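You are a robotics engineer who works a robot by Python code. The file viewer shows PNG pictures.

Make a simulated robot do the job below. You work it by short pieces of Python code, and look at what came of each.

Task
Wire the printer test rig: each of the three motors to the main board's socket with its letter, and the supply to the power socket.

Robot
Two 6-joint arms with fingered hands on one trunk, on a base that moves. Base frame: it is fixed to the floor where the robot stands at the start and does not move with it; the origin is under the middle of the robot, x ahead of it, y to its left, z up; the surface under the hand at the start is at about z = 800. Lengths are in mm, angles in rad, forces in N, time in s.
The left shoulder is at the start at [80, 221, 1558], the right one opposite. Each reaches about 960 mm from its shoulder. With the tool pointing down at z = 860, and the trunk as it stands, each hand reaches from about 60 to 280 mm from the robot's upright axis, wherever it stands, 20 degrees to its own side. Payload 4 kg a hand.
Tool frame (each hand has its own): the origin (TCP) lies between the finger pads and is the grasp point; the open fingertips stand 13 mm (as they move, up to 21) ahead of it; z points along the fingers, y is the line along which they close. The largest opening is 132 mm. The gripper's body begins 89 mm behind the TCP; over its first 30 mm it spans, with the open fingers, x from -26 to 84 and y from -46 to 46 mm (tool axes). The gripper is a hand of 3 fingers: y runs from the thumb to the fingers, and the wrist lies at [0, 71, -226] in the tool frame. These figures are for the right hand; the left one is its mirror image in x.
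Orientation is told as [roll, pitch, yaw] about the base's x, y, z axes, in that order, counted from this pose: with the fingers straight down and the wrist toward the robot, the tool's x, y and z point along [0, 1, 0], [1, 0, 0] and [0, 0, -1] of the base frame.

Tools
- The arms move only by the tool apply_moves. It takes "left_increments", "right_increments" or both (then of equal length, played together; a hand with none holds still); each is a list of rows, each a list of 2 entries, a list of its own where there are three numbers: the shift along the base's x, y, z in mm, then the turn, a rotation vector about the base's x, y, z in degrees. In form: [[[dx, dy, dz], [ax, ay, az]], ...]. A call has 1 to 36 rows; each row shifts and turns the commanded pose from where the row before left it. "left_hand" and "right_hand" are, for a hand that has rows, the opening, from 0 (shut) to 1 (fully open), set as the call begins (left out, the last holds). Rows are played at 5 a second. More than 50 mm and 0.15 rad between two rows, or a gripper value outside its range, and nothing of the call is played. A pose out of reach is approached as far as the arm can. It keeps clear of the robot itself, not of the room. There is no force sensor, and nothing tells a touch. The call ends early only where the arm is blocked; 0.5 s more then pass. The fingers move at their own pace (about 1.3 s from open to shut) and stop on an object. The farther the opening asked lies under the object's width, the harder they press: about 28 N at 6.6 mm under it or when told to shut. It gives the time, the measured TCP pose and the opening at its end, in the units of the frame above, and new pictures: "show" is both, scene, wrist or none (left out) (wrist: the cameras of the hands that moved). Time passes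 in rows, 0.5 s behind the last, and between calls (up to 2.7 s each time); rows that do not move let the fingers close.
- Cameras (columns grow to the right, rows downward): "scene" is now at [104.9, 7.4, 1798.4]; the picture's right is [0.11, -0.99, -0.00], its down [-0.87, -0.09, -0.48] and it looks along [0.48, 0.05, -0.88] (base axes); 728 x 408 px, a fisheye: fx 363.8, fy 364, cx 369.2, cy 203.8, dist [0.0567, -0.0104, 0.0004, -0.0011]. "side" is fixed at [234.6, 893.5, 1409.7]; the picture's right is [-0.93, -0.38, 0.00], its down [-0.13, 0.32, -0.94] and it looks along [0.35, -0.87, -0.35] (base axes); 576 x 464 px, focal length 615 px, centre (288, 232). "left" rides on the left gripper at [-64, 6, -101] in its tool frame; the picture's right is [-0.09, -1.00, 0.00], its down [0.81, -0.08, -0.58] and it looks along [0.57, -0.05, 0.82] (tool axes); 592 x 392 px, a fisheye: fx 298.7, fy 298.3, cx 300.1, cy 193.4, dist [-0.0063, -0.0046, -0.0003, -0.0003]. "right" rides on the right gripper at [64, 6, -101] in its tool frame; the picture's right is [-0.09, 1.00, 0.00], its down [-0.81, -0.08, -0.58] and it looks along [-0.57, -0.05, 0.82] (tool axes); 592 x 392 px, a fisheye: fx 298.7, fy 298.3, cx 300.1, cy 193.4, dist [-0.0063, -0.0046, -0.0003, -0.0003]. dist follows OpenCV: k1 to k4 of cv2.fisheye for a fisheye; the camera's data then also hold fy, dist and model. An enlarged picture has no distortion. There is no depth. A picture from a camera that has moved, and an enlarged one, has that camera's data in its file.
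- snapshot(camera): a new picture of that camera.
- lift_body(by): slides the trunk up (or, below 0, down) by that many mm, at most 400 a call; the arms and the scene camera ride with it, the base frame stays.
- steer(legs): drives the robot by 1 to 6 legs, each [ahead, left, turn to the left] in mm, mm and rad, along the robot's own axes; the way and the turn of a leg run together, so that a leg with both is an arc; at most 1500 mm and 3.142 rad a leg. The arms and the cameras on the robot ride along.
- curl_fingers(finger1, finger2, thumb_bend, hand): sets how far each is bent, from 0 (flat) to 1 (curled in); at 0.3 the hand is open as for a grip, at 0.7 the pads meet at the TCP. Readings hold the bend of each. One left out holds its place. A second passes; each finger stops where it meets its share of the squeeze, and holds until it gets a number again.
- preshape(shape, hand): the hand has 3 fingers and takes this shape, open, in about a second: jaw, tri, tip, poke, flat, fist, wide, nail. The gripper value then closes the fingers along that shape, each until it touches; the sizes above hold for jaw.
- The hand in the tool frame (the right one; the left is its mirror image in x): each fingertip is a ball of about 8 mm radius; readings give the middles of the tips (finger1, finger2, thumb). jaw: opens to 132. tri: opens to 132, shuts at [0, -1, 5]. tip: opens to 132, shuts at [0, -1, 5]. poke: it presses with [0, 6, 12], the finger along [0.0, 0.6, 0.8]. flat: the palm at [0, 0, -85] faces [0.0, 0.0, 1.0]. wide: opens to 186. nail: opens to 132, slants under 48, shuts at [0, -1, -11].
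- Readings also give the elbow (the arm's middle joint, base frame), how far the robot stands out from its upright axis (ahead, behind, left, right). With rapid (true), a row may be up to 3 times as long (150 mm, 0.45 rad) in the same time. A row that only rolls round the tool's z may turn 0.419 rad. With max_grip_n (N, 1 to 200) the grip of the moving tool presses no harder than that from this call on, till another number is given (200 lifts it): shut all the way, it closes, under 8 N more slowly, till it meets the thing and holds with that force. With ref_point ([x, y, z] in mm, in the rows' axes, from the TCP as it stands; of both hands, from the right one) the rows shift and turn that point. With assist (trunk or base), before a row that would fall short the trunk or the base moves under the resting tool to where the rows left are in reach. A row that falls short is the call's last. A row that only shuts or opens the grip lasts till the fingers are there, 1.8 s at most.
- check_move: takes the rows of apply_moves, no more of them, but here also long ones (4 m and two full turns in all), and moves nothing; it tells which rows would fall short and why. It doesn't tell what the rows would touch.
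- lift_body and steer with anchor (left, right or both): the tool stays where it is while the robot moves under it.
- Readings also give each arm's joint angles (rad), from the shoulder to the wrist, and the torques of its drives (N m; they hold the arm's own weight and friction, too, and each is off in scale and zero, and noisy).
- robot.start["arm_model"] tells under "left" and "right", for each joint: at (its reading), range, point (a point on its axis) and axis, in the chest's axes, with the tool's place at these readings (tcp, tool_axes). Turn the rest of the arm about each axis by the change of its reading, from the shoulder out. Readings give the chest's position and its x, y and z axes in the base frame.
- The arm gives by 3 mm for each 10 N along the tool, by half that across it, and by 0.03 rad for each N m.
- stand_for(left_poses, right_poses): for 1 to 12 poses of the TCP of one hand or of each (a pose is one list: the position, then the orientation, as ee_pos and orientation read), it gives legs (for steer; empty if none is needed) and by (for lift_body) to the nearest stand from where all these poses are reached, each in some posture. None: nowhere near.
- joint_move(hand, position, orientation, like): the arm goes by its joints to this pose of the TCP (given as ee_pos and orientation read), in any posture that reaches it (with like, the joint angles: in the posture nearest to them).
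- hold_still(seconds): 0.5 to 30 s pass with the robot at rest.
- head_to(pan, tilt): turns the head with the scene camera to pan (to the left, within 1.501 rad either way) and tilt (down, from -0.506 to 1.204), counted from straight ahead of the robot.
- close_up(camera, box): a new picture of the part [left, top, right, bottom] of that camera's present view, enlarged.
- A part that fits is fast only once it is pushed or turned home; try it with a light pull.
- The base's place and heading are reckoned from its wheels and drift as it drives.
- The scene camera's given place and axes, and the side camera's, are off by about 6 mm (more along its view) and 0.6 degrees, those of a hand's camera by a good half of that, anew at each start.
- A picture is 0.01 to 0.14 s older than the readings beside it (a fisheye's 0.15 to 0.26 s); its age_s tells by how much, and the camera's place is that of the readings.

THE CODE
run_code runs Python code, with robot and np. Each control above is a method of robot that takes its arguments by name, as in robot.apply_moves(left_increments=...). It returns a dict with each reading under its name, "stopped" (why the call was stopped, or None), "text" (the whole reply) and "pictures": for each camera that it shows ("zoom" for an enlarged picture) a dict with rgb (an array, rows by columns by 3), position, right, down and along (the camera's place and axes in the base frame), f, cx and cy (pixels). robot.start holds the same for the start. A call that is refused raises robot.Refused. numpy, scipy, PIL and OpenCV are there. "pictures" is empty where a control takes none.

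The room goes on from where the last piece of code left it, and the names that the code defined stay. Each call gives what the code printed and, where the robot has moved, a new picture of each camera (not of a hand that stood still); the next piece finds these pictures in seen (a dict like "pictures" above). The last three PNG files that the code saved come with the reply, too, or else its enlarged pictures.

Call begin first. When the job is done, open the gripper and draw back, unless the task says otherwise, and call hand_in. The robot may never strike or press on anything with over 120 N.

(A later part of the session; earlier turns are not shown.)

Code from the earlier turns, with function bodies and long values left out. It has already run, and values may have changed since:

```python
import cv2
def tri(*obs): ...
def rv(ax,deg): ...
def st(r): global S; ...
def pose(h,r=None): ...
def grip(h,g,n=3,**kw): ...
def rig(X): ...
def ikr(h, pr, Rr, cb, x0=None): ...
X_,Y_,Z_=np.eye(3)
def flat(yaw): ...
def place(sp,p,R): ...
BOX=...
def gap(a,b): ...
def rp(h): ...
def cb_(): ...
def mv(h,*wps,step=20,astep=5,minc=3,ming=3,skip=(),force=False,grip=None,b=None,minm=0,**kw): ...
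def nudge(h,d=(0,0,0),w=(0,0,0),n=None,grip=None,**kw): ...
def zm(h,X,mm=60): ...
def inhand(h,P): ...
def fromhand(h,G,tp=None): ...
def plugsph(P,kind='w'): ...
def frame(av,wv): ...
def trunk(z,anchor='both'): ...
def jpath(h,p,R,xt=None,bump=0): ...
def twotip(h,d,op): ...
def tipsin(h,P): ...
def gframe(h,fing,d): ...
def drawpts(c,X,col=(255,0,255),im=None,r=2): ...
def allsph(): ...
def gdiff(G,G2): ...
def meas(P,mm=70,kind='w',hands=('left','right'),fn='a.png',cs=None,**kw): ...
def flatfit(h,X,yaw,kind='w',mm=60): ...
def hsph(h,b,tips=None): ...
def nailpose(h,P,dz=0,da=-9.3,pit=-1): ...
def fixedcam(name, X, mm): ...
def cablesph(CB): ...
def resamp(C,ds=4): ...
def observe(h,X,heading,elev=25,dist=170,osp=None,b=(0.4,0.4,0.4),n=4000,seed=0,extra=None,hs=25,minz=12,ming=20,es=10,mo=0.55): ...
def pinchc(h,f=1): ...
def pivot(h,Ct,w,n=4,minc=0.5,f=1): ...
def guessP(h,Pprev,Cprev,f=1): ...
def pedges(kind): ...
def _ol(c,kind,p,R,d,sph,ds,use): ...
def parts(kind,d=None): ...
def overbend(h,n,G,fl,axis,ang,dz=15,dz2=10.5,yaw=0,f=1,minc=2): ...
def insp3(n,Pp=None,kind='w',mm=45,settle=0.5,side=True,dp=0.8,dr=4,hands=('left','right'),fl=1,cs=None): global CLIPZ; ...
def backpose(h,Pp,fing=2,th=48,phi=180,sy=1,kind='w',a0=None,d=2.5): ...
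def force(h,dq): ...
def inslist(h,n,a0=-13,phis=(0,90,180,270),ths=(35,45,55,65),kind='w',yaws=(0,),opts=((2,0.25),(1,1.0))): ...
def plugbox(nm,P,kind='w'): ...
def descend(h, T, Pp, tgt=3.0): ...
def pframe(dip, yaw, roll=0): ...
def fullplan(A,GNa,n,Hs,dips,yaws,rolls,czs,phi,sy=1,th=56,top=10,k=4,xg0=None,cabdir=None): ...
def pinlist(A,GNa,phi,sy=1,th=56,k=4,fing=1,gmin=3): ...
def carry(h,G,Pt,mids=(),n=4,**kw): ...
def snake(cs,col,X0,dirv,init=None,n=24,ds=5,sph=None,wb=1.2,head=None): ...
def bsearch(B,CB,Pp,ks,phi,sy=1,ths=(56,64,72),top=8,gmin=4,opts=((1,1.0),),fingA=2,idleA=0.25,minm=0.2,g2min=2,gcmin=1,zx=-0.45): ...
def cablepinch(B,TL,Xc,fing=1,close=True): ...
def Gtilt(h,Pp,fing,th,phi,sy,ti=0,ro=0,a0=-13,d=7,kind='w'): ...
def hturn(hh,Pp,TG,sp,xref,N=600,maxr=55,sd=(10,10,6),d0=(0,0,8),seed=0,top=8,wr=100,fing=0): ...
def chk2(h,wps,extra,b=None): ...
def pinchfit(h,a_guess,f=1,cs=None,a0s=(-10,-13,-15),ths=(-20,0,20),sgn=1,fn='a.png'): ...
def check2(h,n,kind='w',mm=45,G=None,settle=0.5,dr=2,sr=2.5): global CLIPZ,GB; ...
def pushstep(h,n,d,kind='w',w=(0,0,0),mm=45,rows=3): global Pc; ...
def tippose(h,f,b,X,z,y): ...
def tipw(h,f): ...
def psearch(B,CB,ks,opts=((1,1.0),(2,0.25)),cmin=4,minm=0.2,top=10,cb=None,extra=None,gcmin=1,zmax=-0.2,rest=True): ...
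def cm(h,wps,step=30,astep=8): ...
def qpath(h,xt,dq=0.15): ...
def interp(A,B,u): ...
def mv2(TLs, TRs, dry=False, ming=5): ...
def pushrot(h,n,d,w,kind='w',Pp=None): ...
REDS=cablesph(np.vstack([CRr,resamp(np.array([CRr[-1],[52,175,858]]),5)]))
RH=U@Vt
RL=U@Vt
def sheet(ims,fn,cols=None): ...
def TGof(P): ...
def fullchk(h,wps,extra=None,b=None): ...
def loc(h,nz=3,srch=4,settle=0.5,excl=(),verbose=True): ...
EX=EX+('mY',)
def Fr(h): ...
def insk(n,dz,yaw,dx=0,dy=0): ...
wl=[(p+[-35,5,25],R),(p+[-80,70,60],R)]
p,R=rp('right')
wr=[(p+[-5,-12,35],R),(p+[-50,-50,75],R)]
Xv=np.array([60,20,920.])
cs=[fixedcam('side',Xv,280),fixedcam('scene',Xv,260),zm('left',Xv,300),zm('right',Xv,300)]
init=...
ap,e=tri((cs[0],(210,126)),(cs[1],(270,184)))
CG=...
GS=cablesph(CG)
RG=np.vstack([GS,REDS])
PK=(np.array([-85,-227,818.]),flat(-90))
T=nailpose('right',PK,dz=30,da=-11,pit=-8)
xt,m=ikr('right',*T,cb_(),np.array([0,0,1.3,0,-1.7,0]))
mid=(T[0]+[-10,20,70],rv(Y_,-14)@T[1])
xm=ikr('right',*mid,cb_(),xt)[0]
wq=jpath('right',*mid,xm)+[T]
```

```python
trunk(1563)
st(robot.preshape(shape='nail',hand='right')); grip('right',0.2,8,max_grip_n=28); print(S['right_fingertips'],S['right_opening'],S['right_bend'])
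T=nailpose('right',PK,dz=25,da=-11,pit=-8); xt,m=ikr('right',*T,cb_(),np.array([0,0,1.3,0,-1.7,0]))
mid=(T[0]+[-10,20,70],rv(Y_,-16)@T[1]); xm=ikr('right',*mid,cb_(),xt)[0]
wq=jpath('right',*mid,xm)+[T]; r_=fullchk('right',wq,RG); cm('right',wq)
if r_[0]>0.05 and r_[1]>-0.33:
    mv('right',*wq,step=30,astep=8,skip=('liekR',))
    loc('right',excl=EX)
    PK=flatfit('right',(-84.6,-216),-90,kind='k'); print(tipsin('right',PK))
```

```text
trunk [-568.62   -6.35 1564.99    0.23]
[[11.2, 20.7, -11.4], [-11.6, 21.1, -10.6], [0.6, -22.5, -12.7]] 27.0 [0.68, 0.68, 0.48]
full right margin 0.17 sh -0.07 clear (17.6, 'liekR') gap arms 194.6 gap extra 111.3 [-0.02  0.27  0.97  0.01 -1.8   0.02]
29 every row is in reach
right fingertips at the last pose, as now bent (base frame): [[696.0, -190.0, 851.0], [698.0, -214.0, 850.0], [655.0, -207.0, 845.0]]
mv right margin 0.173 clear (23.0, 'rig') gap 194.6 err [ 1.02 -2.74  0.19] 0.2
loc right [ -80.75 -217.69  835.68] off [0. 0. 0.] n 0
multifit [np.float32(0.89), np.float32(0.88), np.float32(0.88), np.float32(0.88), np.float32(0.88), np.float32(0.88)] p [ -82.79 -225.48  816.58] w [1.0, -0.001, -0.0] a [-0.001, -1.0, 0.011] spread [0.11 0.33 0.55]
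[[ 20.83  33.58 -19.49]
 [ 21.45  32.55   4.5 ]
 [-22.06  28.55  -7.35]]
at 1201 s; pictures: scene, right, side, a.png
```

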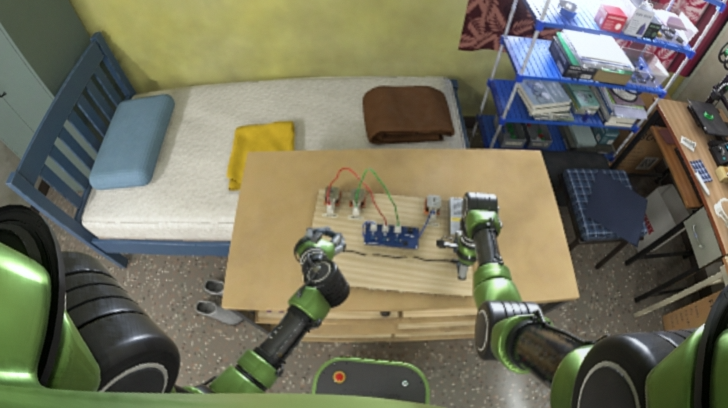

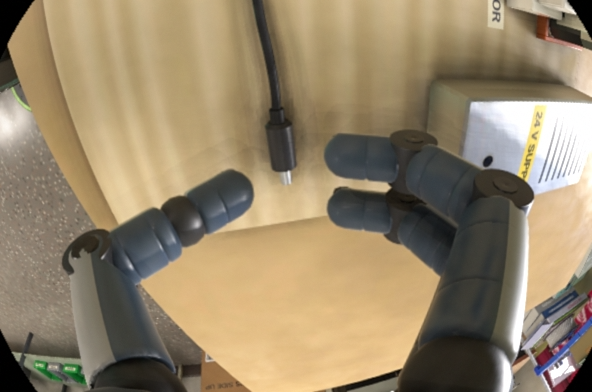

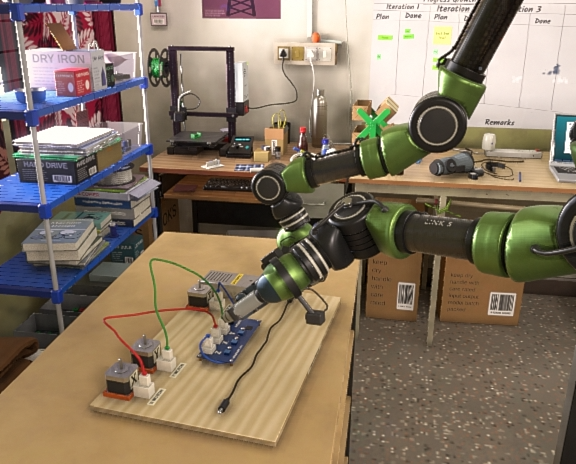

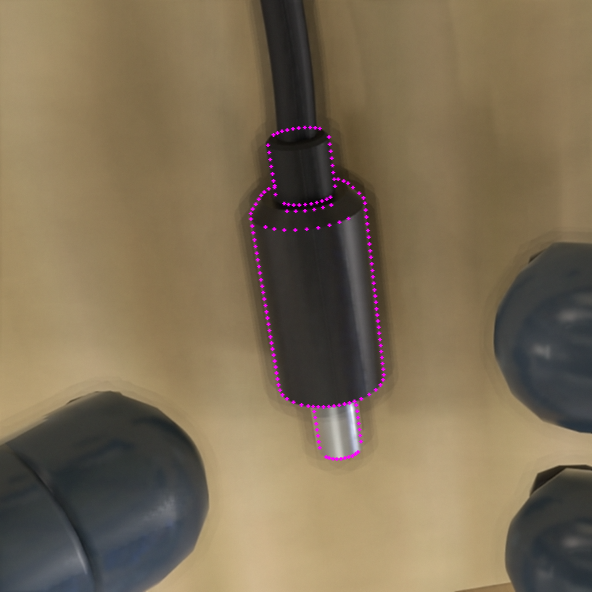

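```python
mv('right',nailpose('right',PK,dz=18,da=-11,pit=-4),nailpose('right',PK,dz=10,da=-11),step=8,force=True); loc('right',excl=EX,verbose=False)
PK=flatfit('right',(PK[0]-11*PK[1][:,2])[:2],-90,kind='k'); print(tipsin('right',PK))
descend('right',nailpose('right',PK,da=-11),PK,tgt=2.6); loc('right',excl=EX,verbose=False)
PK=flatfit('right',(PK[0]-11*PK[1][:,2])[:2],-90,kind='k'); print(tipsin('right',PK))
```

```text
mv right margin 0.204 clear (8.2, 'liekR') gap 222.9 err [-3.14 -0.36  0.79] 0.4
multifit [np.float32(0.87), np.float32(0.87), np.float32(0.87), np.float32(0.87), np.float32(0.87), np.float32(0.87)] p [ -83.47 -226.91  816.9 ] w [1.0, 0.001, -0.005] a [0.001, -1.0, 0.014] spread [0.03 0.04 0.05]
[[ 19.89  15.19 -24.35]
 [ 20.33  14.16  -0.36]
 [-23.31  15.44 -12.31]]
went -2.0 z [ -85.94 -215.83  809.59] F [ 0.59  0.74 -0.54]
multifit [np.float32(0.87), np.float32(0.87), np.float32(0.87), np.float32(0.87), np.float32(0.87), np.float32(0.87)] p [ -83.53 -226.33  817.54] w [1.0, 0.003, -0.0] a [0.003, -1.0, -0.0] spread [0.01 0.07 0.1 ]
[[ 20.09   3.57 -22.77]
 [ 20.47   2.65   1.22]
 [-23.14   4.19 -10.82]]
at 1205 s; pictures: scene, right, side, a.png
```

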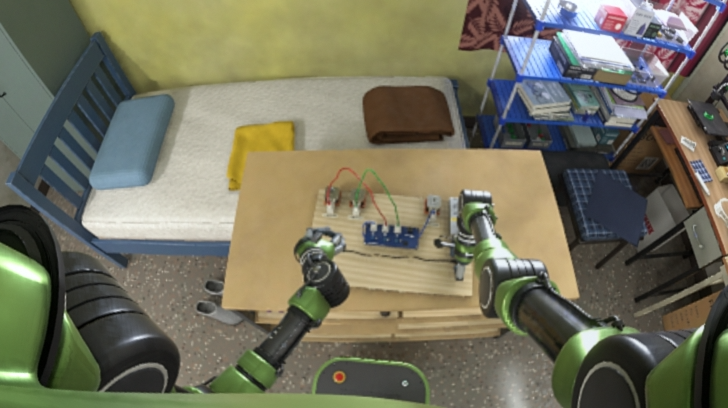

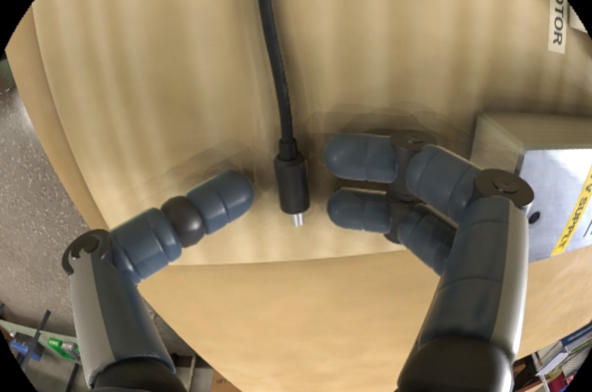

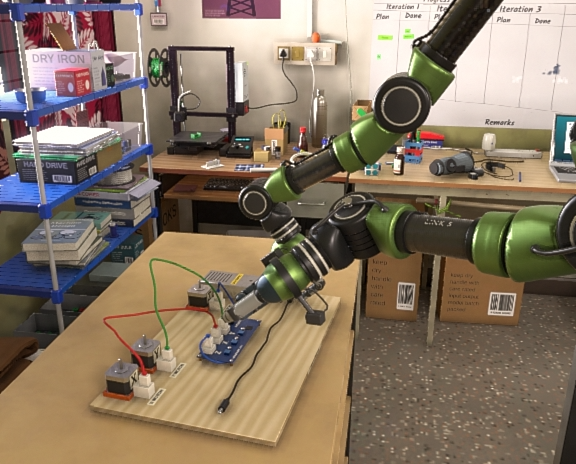

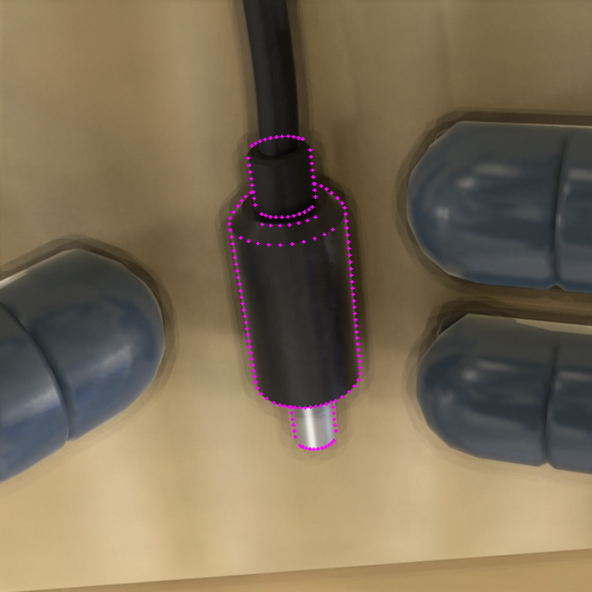

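```python
q0=np.array(S['right_joint torques']); z0=rig(pose('right')[0])[2]
for i in range(3):
    nudge('right',[0.5 if i==0 else 0,0,-1.0],n=1); F=force('right',np.array(S['right_joint torques'])-q0); print(F,rig(pose('right')[0])[2]-z0,S['right_fingertips'])
    if F[2]<-3: break
loc('right',excl=EX,verbose=False)
PK=flatfit('right',(PK[0]-11*PK[1][:,2])[:2],-90,kind='k'); print(tipsin('right',PK))
```

```text
[ 1.81  0.85 -2.92] -0.10000000000002274 [[11.2, 20.7, -11.4], [-11.6, 21.1, -10.6], [0.6, -22.5, -12.7]]
[ 2.83  1.38 -6.35] -0.5 [[11.2, 20.7, -11.4], [-11.6, 21.1, -10.6], [0.6, -22.5, -12.7]]
multifit [np.float32(0.87), np.float32(0.87), np.float32(0.87), np.float32(0.87), np.float32(0.87), np.float32(0.87)] p [ -83.38 -226.44  817.66] w [1.0, 0.003, -0.0] a [0.003, -1.0, -0.0] spread [0.01 0.06 0.08]
[[ 20.47   3.31 -22.83]
 [ 20.86   2.4    1.16]
 [-22.75   4.23 -10.85]]
at 1207 s; pictures: scene, side, a.png
```

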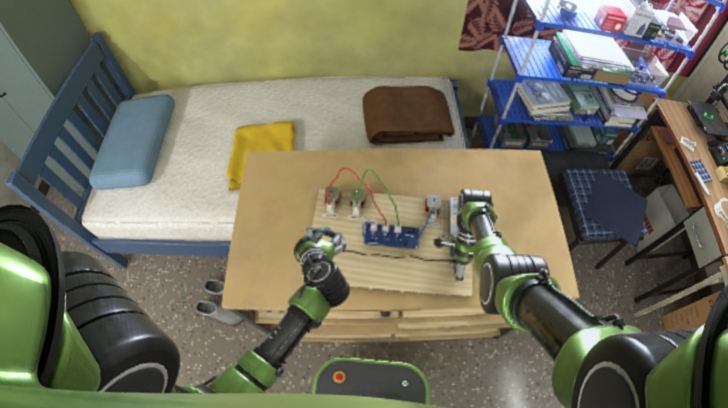

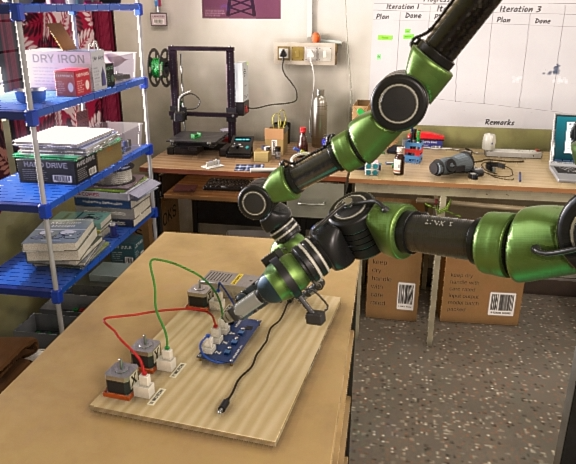

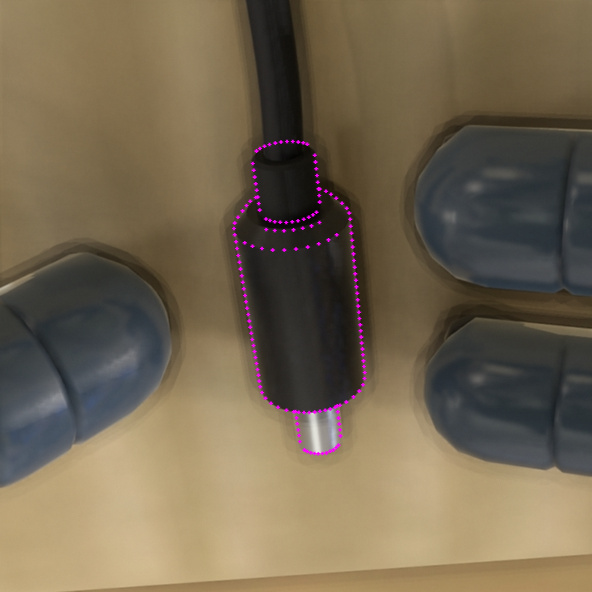

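```python
nudge('right',[0,0,0.7],n=1)
grip('right',0.0,1,max_grip_n=6); st(robot.hold_still(seconds=1.2)); print(S['right_fingertips'],S['right_opening'])
nudge('right',[0,0,12],n=4); loc('right',excl=EX,verbose=False)
P=meas((PK[0]+[0,0,10],PK[1]),kind='k',hands=('right',),dp=1.5,dr=5,keep=2); print(tipsin('right',P),S['right_opening'])
```

```text
[[11.6, 9.6, -10.7], [-12.2, 8.3, -11.0], [0.8, -14.7, -12.9]] 9.4
loc right [ -83.11 -216.22  820.08] off [0. 0. 0.] n 0
multifit [np.float32(0.84), np.float32(0.84), np.float32(0.84), np.float32(0.83), np.float32(0.83), np.float32(0.83)] p [ -87.05 -228.02  827.1 ] w [0.995, -0.095, -0.031] a [-0.095, -0.995, 0.009] spread [0.01 0.08 0.1 ]
[[ 10.91   4.45 -24.88]
 [ 12.66   4.14  -0.94]
 [-13.4    3.85 -10.45]] 7.5
at 1212 s; pictures: scene, right, side, a.png
```

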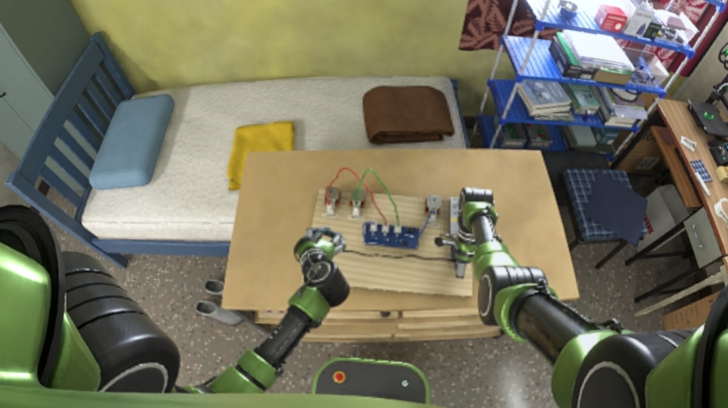

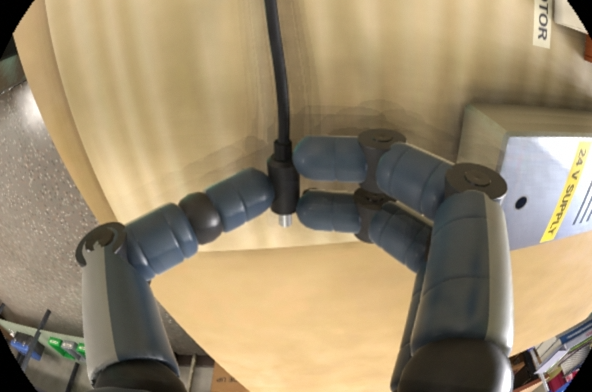

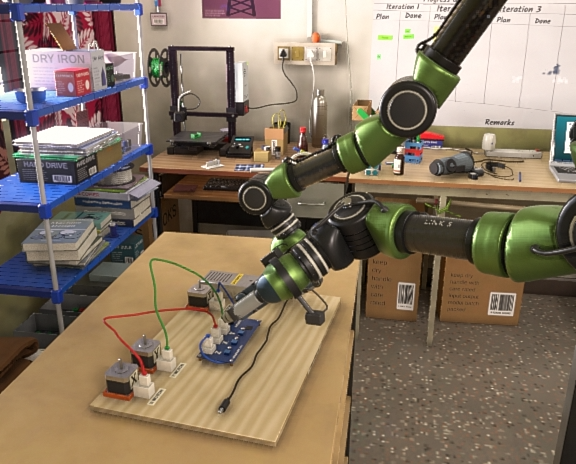

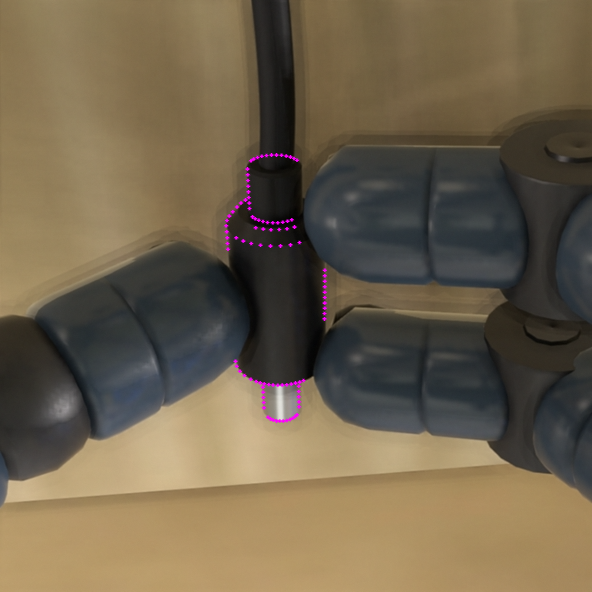

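```python
GN=inhand('right',P)
st(robot.hold_still(seconds=2)); loc('right',excl=EX,verbose=False,settle=0)
P=meas(fromhand('right',GN),kind='k',hands=('right',),dp=1,dr=3,keep=2); print(tipsin('right',P),S['right_opening'],S['right_fingertips']); print(gdiff(GN,inhand('right',P)))
```

```text
loc right [ -83.01 -216.24  820.08] off [0. 0. 0.] n 0
multifit [np.float32(0.83), np.float32(0.83), np.float32(0.83), np.float32(0.83), np.float32(0.83), np.float32(0.83)] p [ -86.66 -228.04  827.42] w [0.95, -0.088, -0.3] a [-0.09, -0.996, 0.009] spread [0.07 0.05 0.09]
[[  9.26   6.87 -24.81]
 [ 10.9    7.02  -0.86]
 [-13.04   2.04 -10.63]] 7.9 [[11.6, 9.6, -10.7], [-11.9, 9.0, -10.7], [0.5, -14.3, -13.3]]
(array([ 0.27,  0.33, -0.01]), array([ -0.03,   0.3 , -15.7 ]))
at 1214 s; pictures: scene, side, a.png
```

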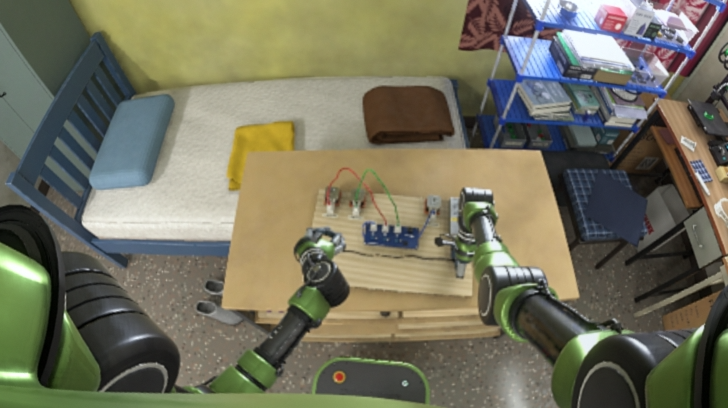

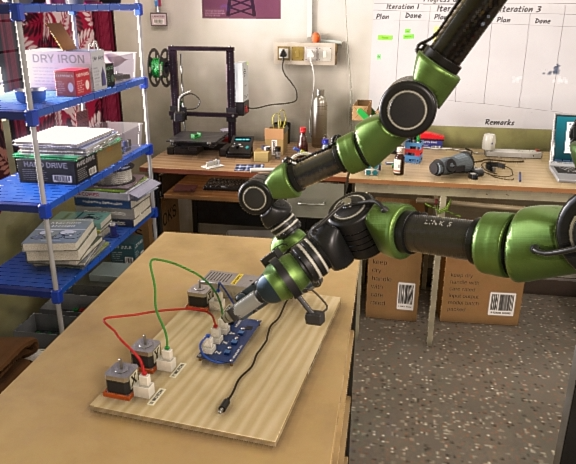

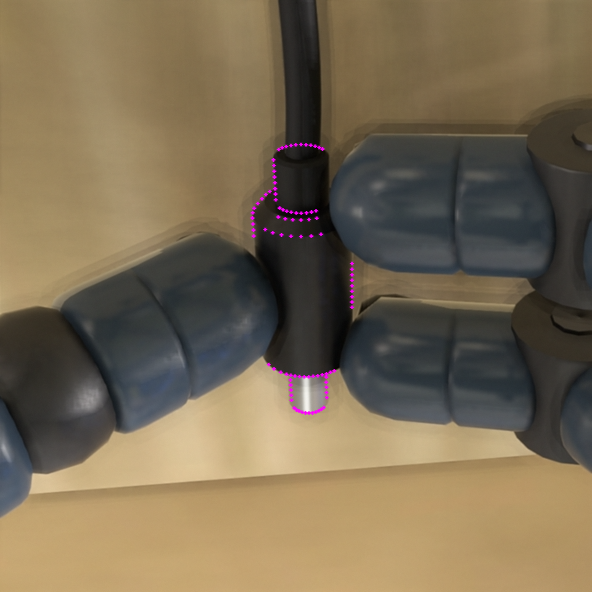

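```python
def alignk(Q,Pref):
    return Q[0],frame(Q[1][:,2],Pref[1][:,0])
def meask(P,**kw): return alignk(meas(P,kind='k',**kw),P)
P=alignk(P,PK); GN=inhand('right',P)
BOX.pop('liekR',None)
PH=(np.array([-108,-152,876.]),RH)
wp=carry('right',GN,PH,mids=[(np.array([-98,-200,862.]),interp(P,PH,0.35)[1])],n=4); fullchk('right',wp,RG)
print(S['left_bend'])
TL0=(PH[0]+[12,88,42]-RL[:,2]*50+[0,15,0],RL); TL0=(TL0[0]+[-5,14,16],rv(Y_,-8)@RL); xt,m=ikr('left',*TL0,cb_(),np.array([-0.27,0.26,1.23,0.87,-1.89,0.8])); print(TL0[0],xt,m)
wq=jpath('left',*TL0,xt,bump=20); fullchk('left',wq,RG); cm('left',wq)
qL=place(hsph('left',S['left_bend']),*TL0); print([round(gap(qL,place(hsph('right',S['right_bend']),*T))) for T in wp])
```

```text
full right margin 0.11 sh 0.15 clear (18.2, 'rig') gap arms 222.3 gap extra 135.3 [ 0.29  0.15  0.95  0.79 -1.79 -0.49]
[0.66, 1.0, 0.68]
[-101.54  -16.07  980.28] [-0.26  0.15  1.48  0.83 -1.9   0.8 ] 0.10900452705769959
full left margin 0.11 sh -0.32 clear (128.8, 'liekL') gap arms 106.7 gap extra 96.1 [-0.26  0.15  1.48  0.83 -1.9   0.8 ]
24 every row is in reach
left fingertips at the last pose, as now bent (base frame): [[657.0, -9.0, 979.0], [606.0, 6.0, 1017.0], [627.0, -17.0, 976.0]]
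[104, 103, 104, 107, 114, 121, 128, 127]
at 1214 s; pictures: scene, side
```

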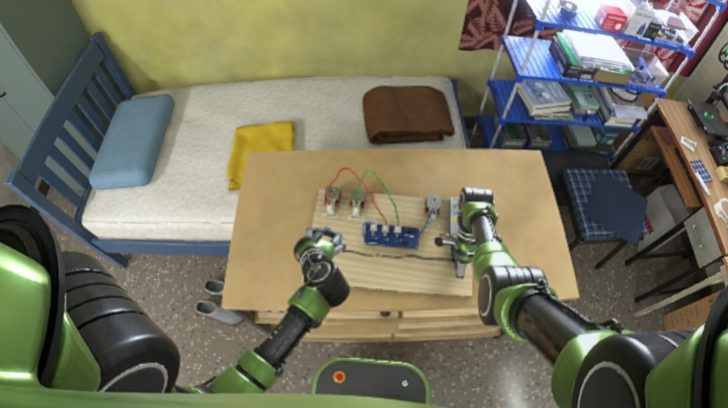

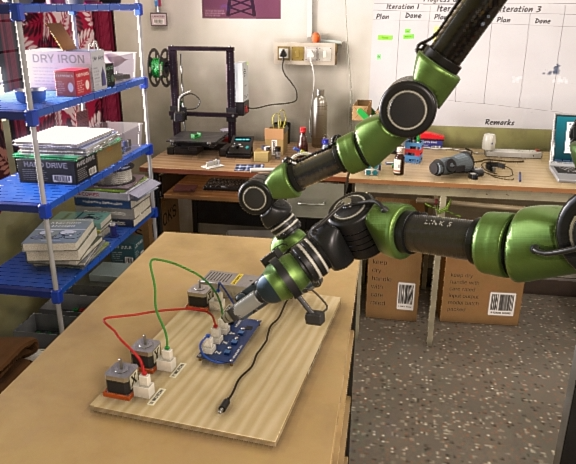

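```python
PH=(np.array([-108,-185,876.]),RH)
wp=carry('right',GN,PH,mids=[(np.array([-96,-218,858.]),interp(P,PH,0.35)[1])],n=4); r1=fullchk('right',wp,RG)
TL0=(PH[0]+[12,88,42]-RL[:,2]*50+[0,15,0],RL); TL0=(TL0[0]+[-5,14,16],rv(Y_,-8)@RL); xt,m=ikr('left',*TL0,cb_(),np.array([-0.27,0.26,1.23,0.87,-1.89,0.8])); print(TL0[0],xt,m)
wq=jpath('left',*TL0,xt,bump=20); r2=fullchk('left',wq,RG); cm('left',wq)
print(ikr('left',PH[0]+[12,88,42],RL,cb_(),xt))
if r1[0]>0.04 and r2[0]>0.04:
    mv('left',*wq,step=30,astep=8)
    mv('right',*wp,step=8,astep=4)
    loc('left',excl=EX); loc('right',settle=0,excl=EX)
    P=meask(fromhand('right',GN),dp=1,dr=4,keep=1,fn=None); print(gdiff(GN,inhand('right',P)),S['right_opening']); GN=inhand('right',P)
    Xv=P[0]+[10,70,30]; cs=[zm('left',Xv,170),zm('right',Xv,170),fixedcam('side',Xv,200)]
    sheet([c_['rgb'] for c_ in cs],'a.png',3)
```

```text
full right margin 0.12 sh 0.18 clear (17.2, 'rig') gap arms 224.8 gap extra 138.2 [ 0.37  0.19  0.91  0.74 -1.83 -0.56]
[-101.54  -49.07  980.28] [-0.33  0.18  1.44  0.84 -1.84  0.84] 0.16711436836780913
full left margin 0.17 sh -0.32 clear (129.1, 'liekL') gap arms 76.3 gap extra 98.6 [-0.33  0.18  1.44  0.84 -1.84  0.84]
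24 every row is in reach
left fingertips at the last pose, as now bent (base frame): [[660.0, -41.0, 979.0], [609.0, -27.0, 1017.0], [630.0, -49.0, 976.0]]
(array([-0.4 ,  0.37,  0.96,  0.88, -1.69,  0.77]), np.float64(0.31615211869790927))
mv left margin 0.167 clear (129.1, 'liekL') gap 76.3 err [ 0.   -0.66 -2.08] 0.3
mv right margin 0.122 clear (13.3, 'rig') gap 75.1 err [-2.2   0.98 -0.78] 0.4
loc left [-101.7   -49.23  979.81] off [0.22 1.63 0.28] n 11
loc right [-101.6  -171.95  881.25] off [0.18 0.3  1.75] n 14
multifit [np.float32(0.86), np.float32(0.86), np.float32(0.86), np.float32(0.76)] p [-109.44 -183.22  875.78] w [0.945, -0.324, -0.045] a [-0.226, -0.548, -0.805] spread [0.09 0.19 0.63]
(array([-0.49,  1.18, -0.39]), array([-3.13, -3.25,  0.09])) 8.0
side off [2.43 2.75 0.  ] 10 [0.36 0.29 0.  ]
at 1225 s; pictures: scene, right, left, side, a.png
```

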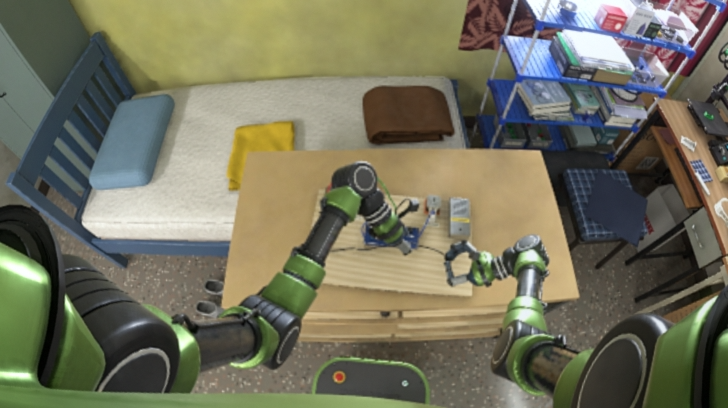

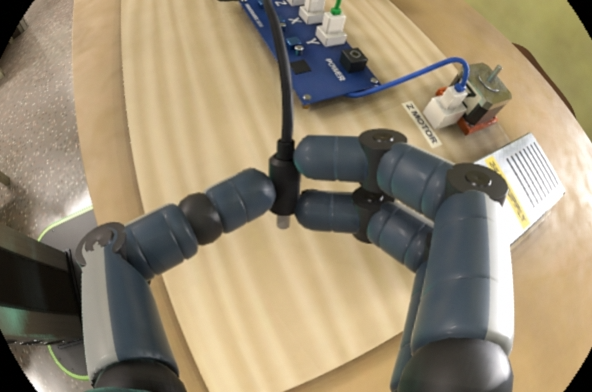

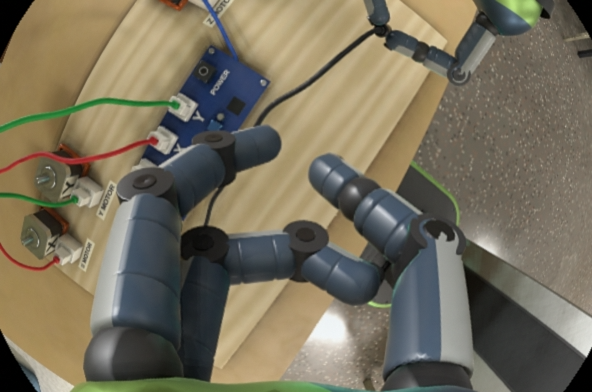

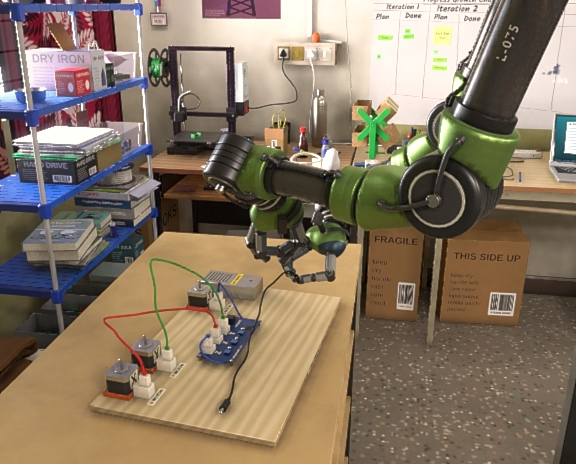

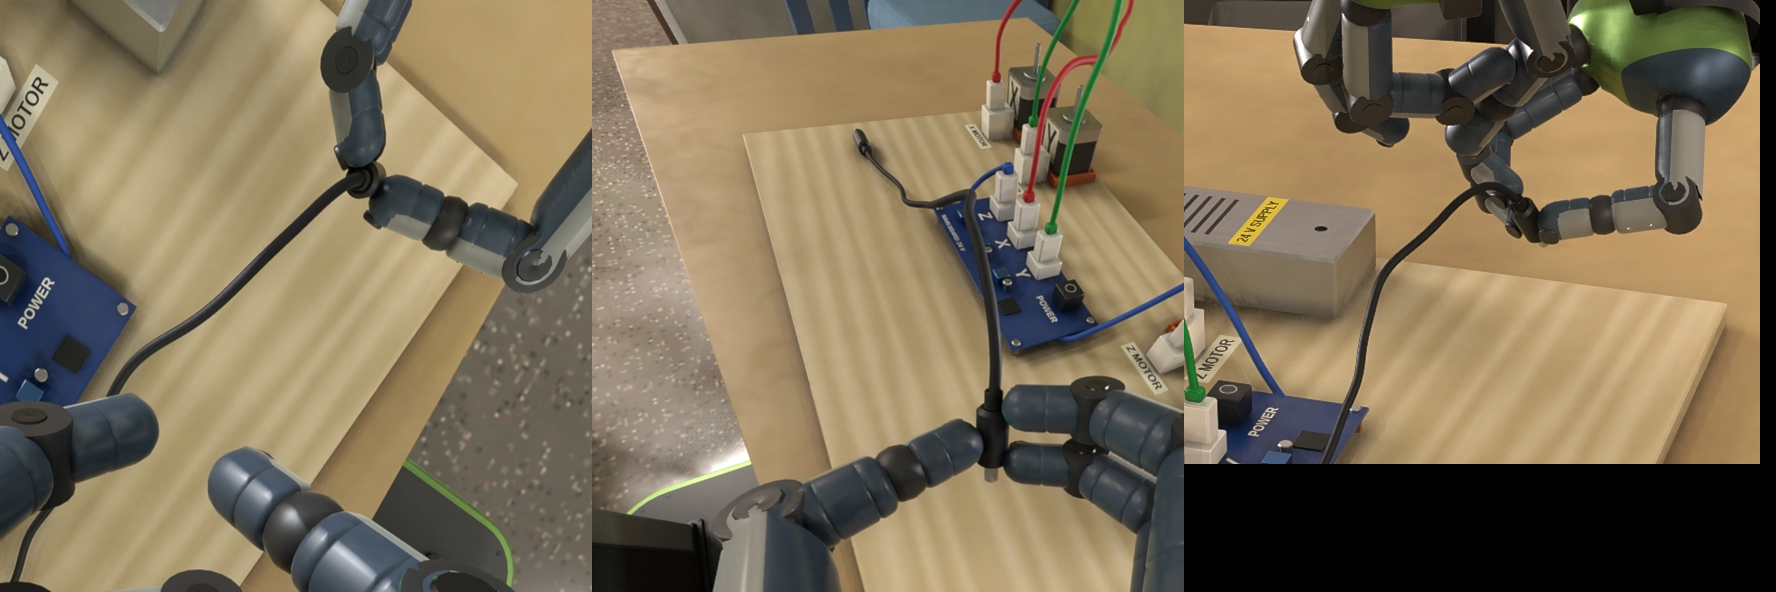

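```python
CK=snake(cs,'k',P[0]-P[1][:,2]*28,-P[1][:,2],n=28,ds=5,sph=allsph(),head=70); print(np.round(CK[::2],1).tolist())
sheet([drawpts(c_,CK,(255,0,255)) for c_ in cs],'a.png',3)
_ps=plugsph
plugsph=lambda P_,kind='k': _ps(P_,kind)
try: out=bsearch('left',CK,P,(13,14,15,16),0,sy=1,ths=(56,64),top=14)
finally: plugsph=_ps
```

```text
snake cost 52.7 visible 84
[[-103.1, -167.9, 898.3], [-99.7, -160.2, 904.3], [-97.1, -151.5, 909.3], [-94.7, -141.9, 912.4], [-92.3, -131.9, 913.8], [-90.1, -121.7, 914.1], [-88.1, -111.6, 913.3], [-85.7, -101.8, 911.4], [-82.3, -92.3, 909.1], [-78.1, -83.2, 906.6], [-74.3, -74.6, 902.5], [-72.2, -67.2, 895.9], [-70.7, -63.5, 886.8], [-68.7, -62.8, 877.1], [-66.4, -63.2, 867.4]]
[480 478 400 386  93   0]
2.11 13 1 -15 -1 75 56.5 [11.5 21.7] 6.5 0.7 [-0.55  0.41  1.   -0.06 -1.19 -2.11] [-0.34 -0.36 -0.87]
1.93 13 1 -15 -1 60 55.8 [ 1.  14.7] 6.1 0.69 [-0.44  0.37  0.99  0.22 -1.09 -2.21] [-0.37 -0.58 -0.73]
1.71 14 1 -15 -1 60 60.3 [-3.5 11.9] 6.0 0.64 [-0.42  0.4   0.94  0.27 -1.08 -2.3 ] [-0.4  -0.58 -0.71]
1.61 13 1 0 1 90 53.2 [-3.3  6.8] 7.5 0.27 [-0.48  0.47  0.87  0.69 -1.73  0.8 ] [-0.04 -0.18 -0.98]
1.58 15 1 0 1 105 55.7 [-2.4  7.7] 7.9 0.24 [-0.56  0.52  0.82  0.48 -1.76  0.86] [ 0.01  0.04 -1.  ]
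1.42 14 1 0 1 90 58.5 [-4.2  6.1] 7.5 0.25 [-0.46  0.48  0.83  0.69 -1.76  0.73] [-0.06 -0.2  -0.98]
1.3 13 1 -15 -1 45 54.5 [-8.5  7.9] 4.3 0.57 [-0.34  0.37  0.87  0.53 -1.   -2.37] [-0.37 -0.76 -0.54]
1.2 16 1 0 1 105 57.6 [-5.3  5.5] 8.3 0.23 [-0.55  0.53  0.8   0.46 -1.78  0.8 ] [ 0.01  0.03 -1.  ]
1.15 14 1 -15 -1 45 58.4 [-9.8  7.6] 4.2 0.49 [-0.32  0.42  0.79  0.59 -1.   -2.47] [-0.41 -0.75 -0.52]
1.05 16 1 0 1 120 28.7 [-5.8  3.9] 8.6 0.27 [-0.66  0.59  0.71  0.27 -1.74  0.97] [ 0.11  0.27 -0.96]
1.01 13 1 0 1 75 53.3 [-7.9  2.7] 7.5 0.26 [-0.38  0.48  0.75  0.87 -1.74  0.57] [-0.1  -0.42 -0.9 ]
0.99 14 1 0 1 105 54.3 [-7.   2.5] 7.7 0.26 [-0.57  0.51  0.83  0.5  -1.74  0.92] [ 0.01  0.05 -1.  ]
0.87 15 1 0 1 90 63.8 [-9.6  3.2] 7.8 0.23 [-0.45  0.51  0.78  0.66 -1.78  0.66] [-0.07 -0.21 -0.98]
0.28 13 1 -15 -1 30 52.9 [-13.6   3. ] 3.0 0.3 [-0.26  0.44  0.6   0.91 -0.92 -2.64] [-0.35 -0.88 -0.31]
at 1225 s; pictures: a.png
```

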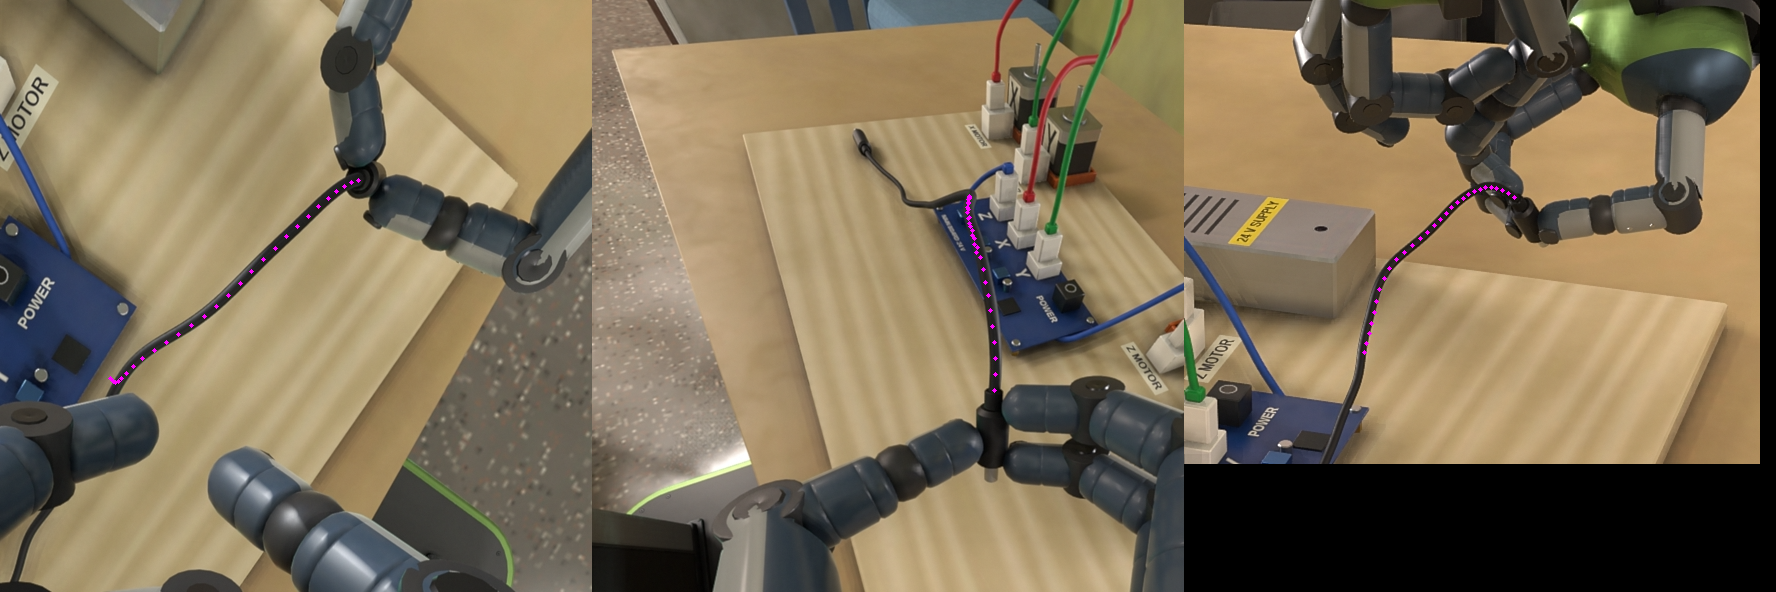

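```python
o=[x for x in out if x[1:6]==(13,1,-15,-1,75)][0]; TL=o[-1]; Xc=CK[13]
CK=np.vstack([CK[:21],resamp(np.array([CK[20],[-68,-45,885],[-70,0,850],[-75,50,820],[-80,150,816]],float),5)[1:]])
pre=(TL[0]-TL[1][:,2]*35,TL[1]); hi=(pre[0]+[0,20,35],pre[1]); xt=ikr('left',*hi,cb_(),o[10])[0]
ex=np.vstack([RG,cablesph(CK),plugsph(P,'k')])
wq=jpath('left',*hi,xt,bump=10)+[pre]; r_=fullchk('left',wq,ex); cm('left',wq)
if r_[0]>0.05 and r_[3]>15 and r_[4]>10:
    twotip('left',4.2,5)
    mv('left',*wq,step=30,astep=8)
    loc('left',excl=EX); loc('right',settle=0,excl=EX)
    cs=[zm('left',Xc,110),zm('right',Xc,110),fixedcam('side',Xc,130)]
    C2=snake(cs,'k',CK[5],CK[6]-CK[5],init=CK[6:21],n=14,ds=5,sph=allsph()); print(C2[8],Xc)
    sheet([drawpts(c_,C2,(255,0,255)) for c_ in cs],'a.png',3)
```

```text
full left margin 0.17 sh 0.06 clear (88.7, 'blueR2') gap arms 79.7 gap extra 23.5 [-0.52  0.41  1.09 -0.05 -1.27 -2.15]
32 every row is in reach
left fingertips at the last pose, as now bent (base frame): [[659.0, -81.0, 949.0], [716.0, -67.0, 977.0], [687.0, -79.0, 936.0]]
curl left [0.67, 1.0, 0.68] [[-12.1, 13.6, 5.3], [12.1, -20.6, -43.6], [-0.5, -15.1, 4.4]]
mv left margin 0.172 clear (88.7, 'blueR2') gap 79.7 err [ 0.62  2.8  -0.1 ] 0.4
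loc left [-67.19 -96.03 948.07] off [1.86 0.51 1.27] n 11
loc right [-101.49 -172.23  881.12] off [0.23 0.3  1.71] n 13
side off [2.4  2.75 0.  ] 11 [0.4  0.32 0.  ]
snake cost 15.7 visible 36
[ -88.39 -107.83  913.05] [ -87.01 -106.61  912.44]
at 1234 s; pictures: scene, left, side, a.png
```

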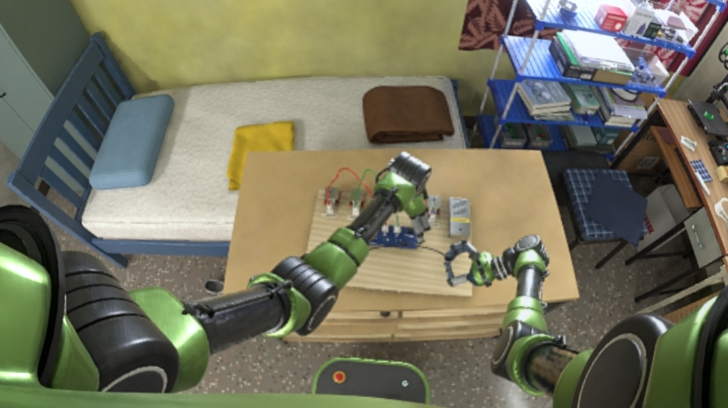

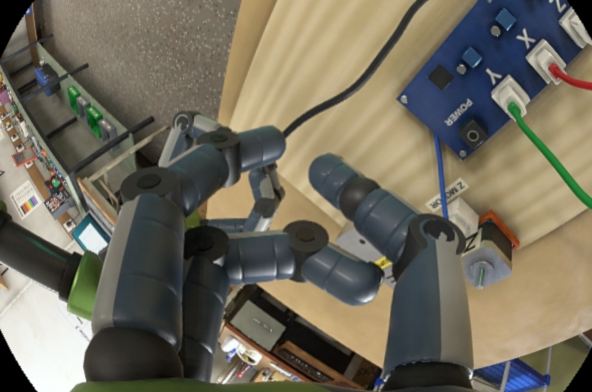

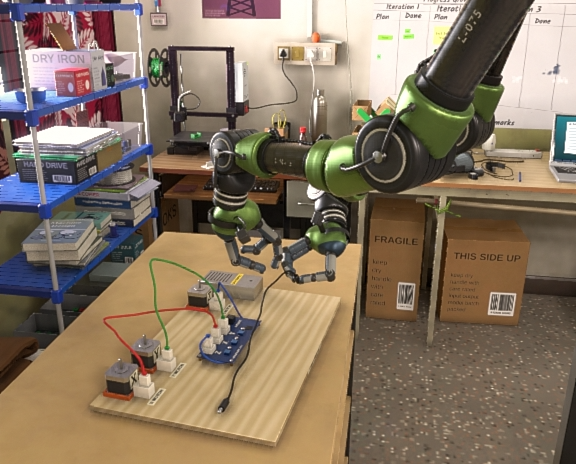

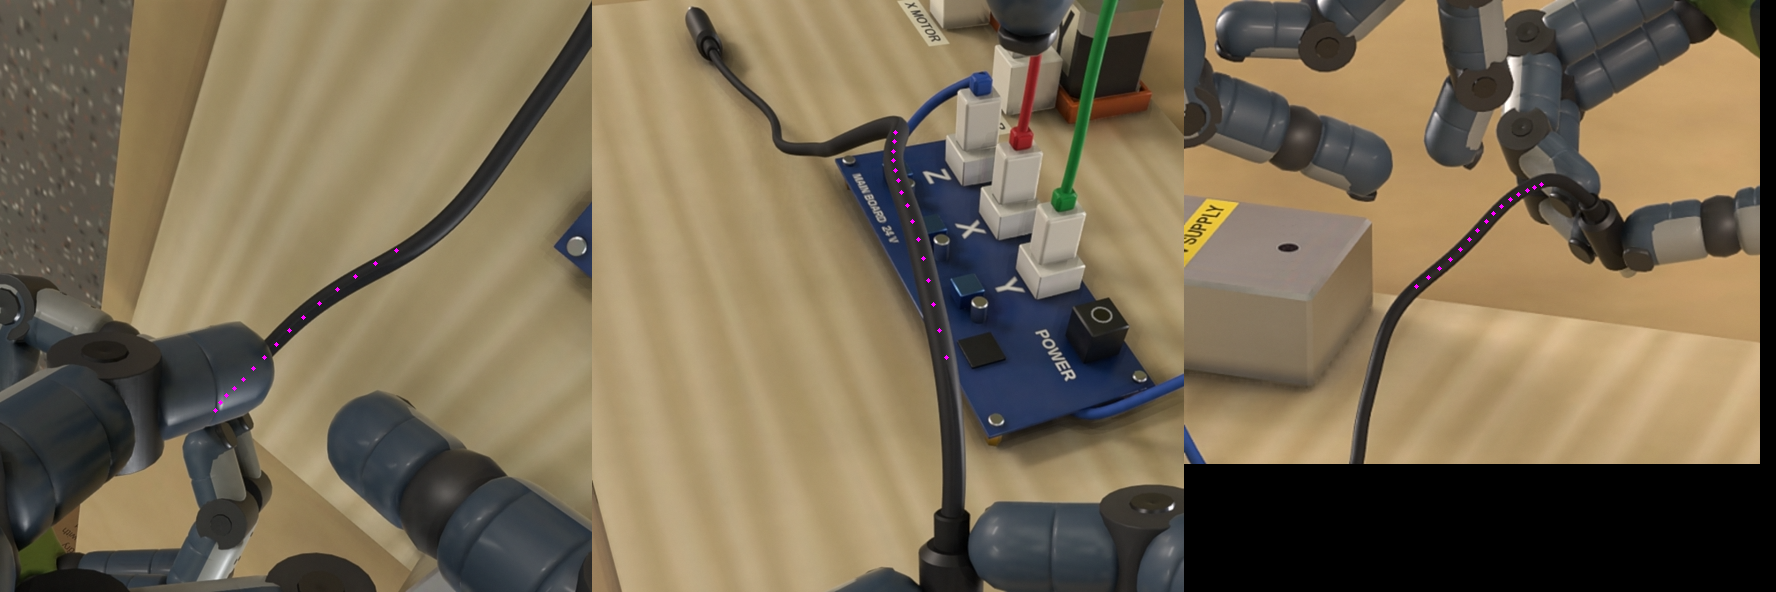

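```python
cs=cs[:3]+[fixedcam('scene',Xc,110)]
C2=snake(cs,'k',CK[3],CK[4]-CK[3],init=CK[4:21],n=16,ds=5,sph=allsph()); print(C2[10],Xc)
ims=[drawpts(c_,C2,(255,0,255)) for c_ in cs]
Xc=C2[10]; nudge('left',n=1,max_grip_n=14)
cablepinch('left',TL,Xc,close=False)
c3=[zm('left',Xc,45),zm('right',Xc,45),fixedcam('side',Xc,70),fixedcam('scene',Xc,70)]
p,R=rp('left'); pc=p+R@gframe('left',1,4.2)[0]
sheet([cv2.resize(drawpts(c,np.array([pc]),(0,255,255)),(592,592)) for c in c3],'a.png',2)
```

```text
scene off [ 7.97 -3.74  0.  ] 5 [0.41 0.47 0.  ]
snake cost 29.4 visible 55
[ -88.64 -108.94  913.9 ] [ -87.01 -106.61  912.44]
mv left margin 0.73 clear (73.9, 'blueR2') gap 58.8 err [-0.27 -0.65  0.01] 0.1
settled left [-1.29  0.11 -0.29]
pinch centre [ -87.32 -109.08  914.15]
side off [2.42 2.75 0.  ] 11 [0.41 0.32 0.  ]
scene off [ 8.01 -3.74  0.  ] 4 [0.3  0.43 0.  ]
at 1239 s; pictures: scene, left, side, a.png
```

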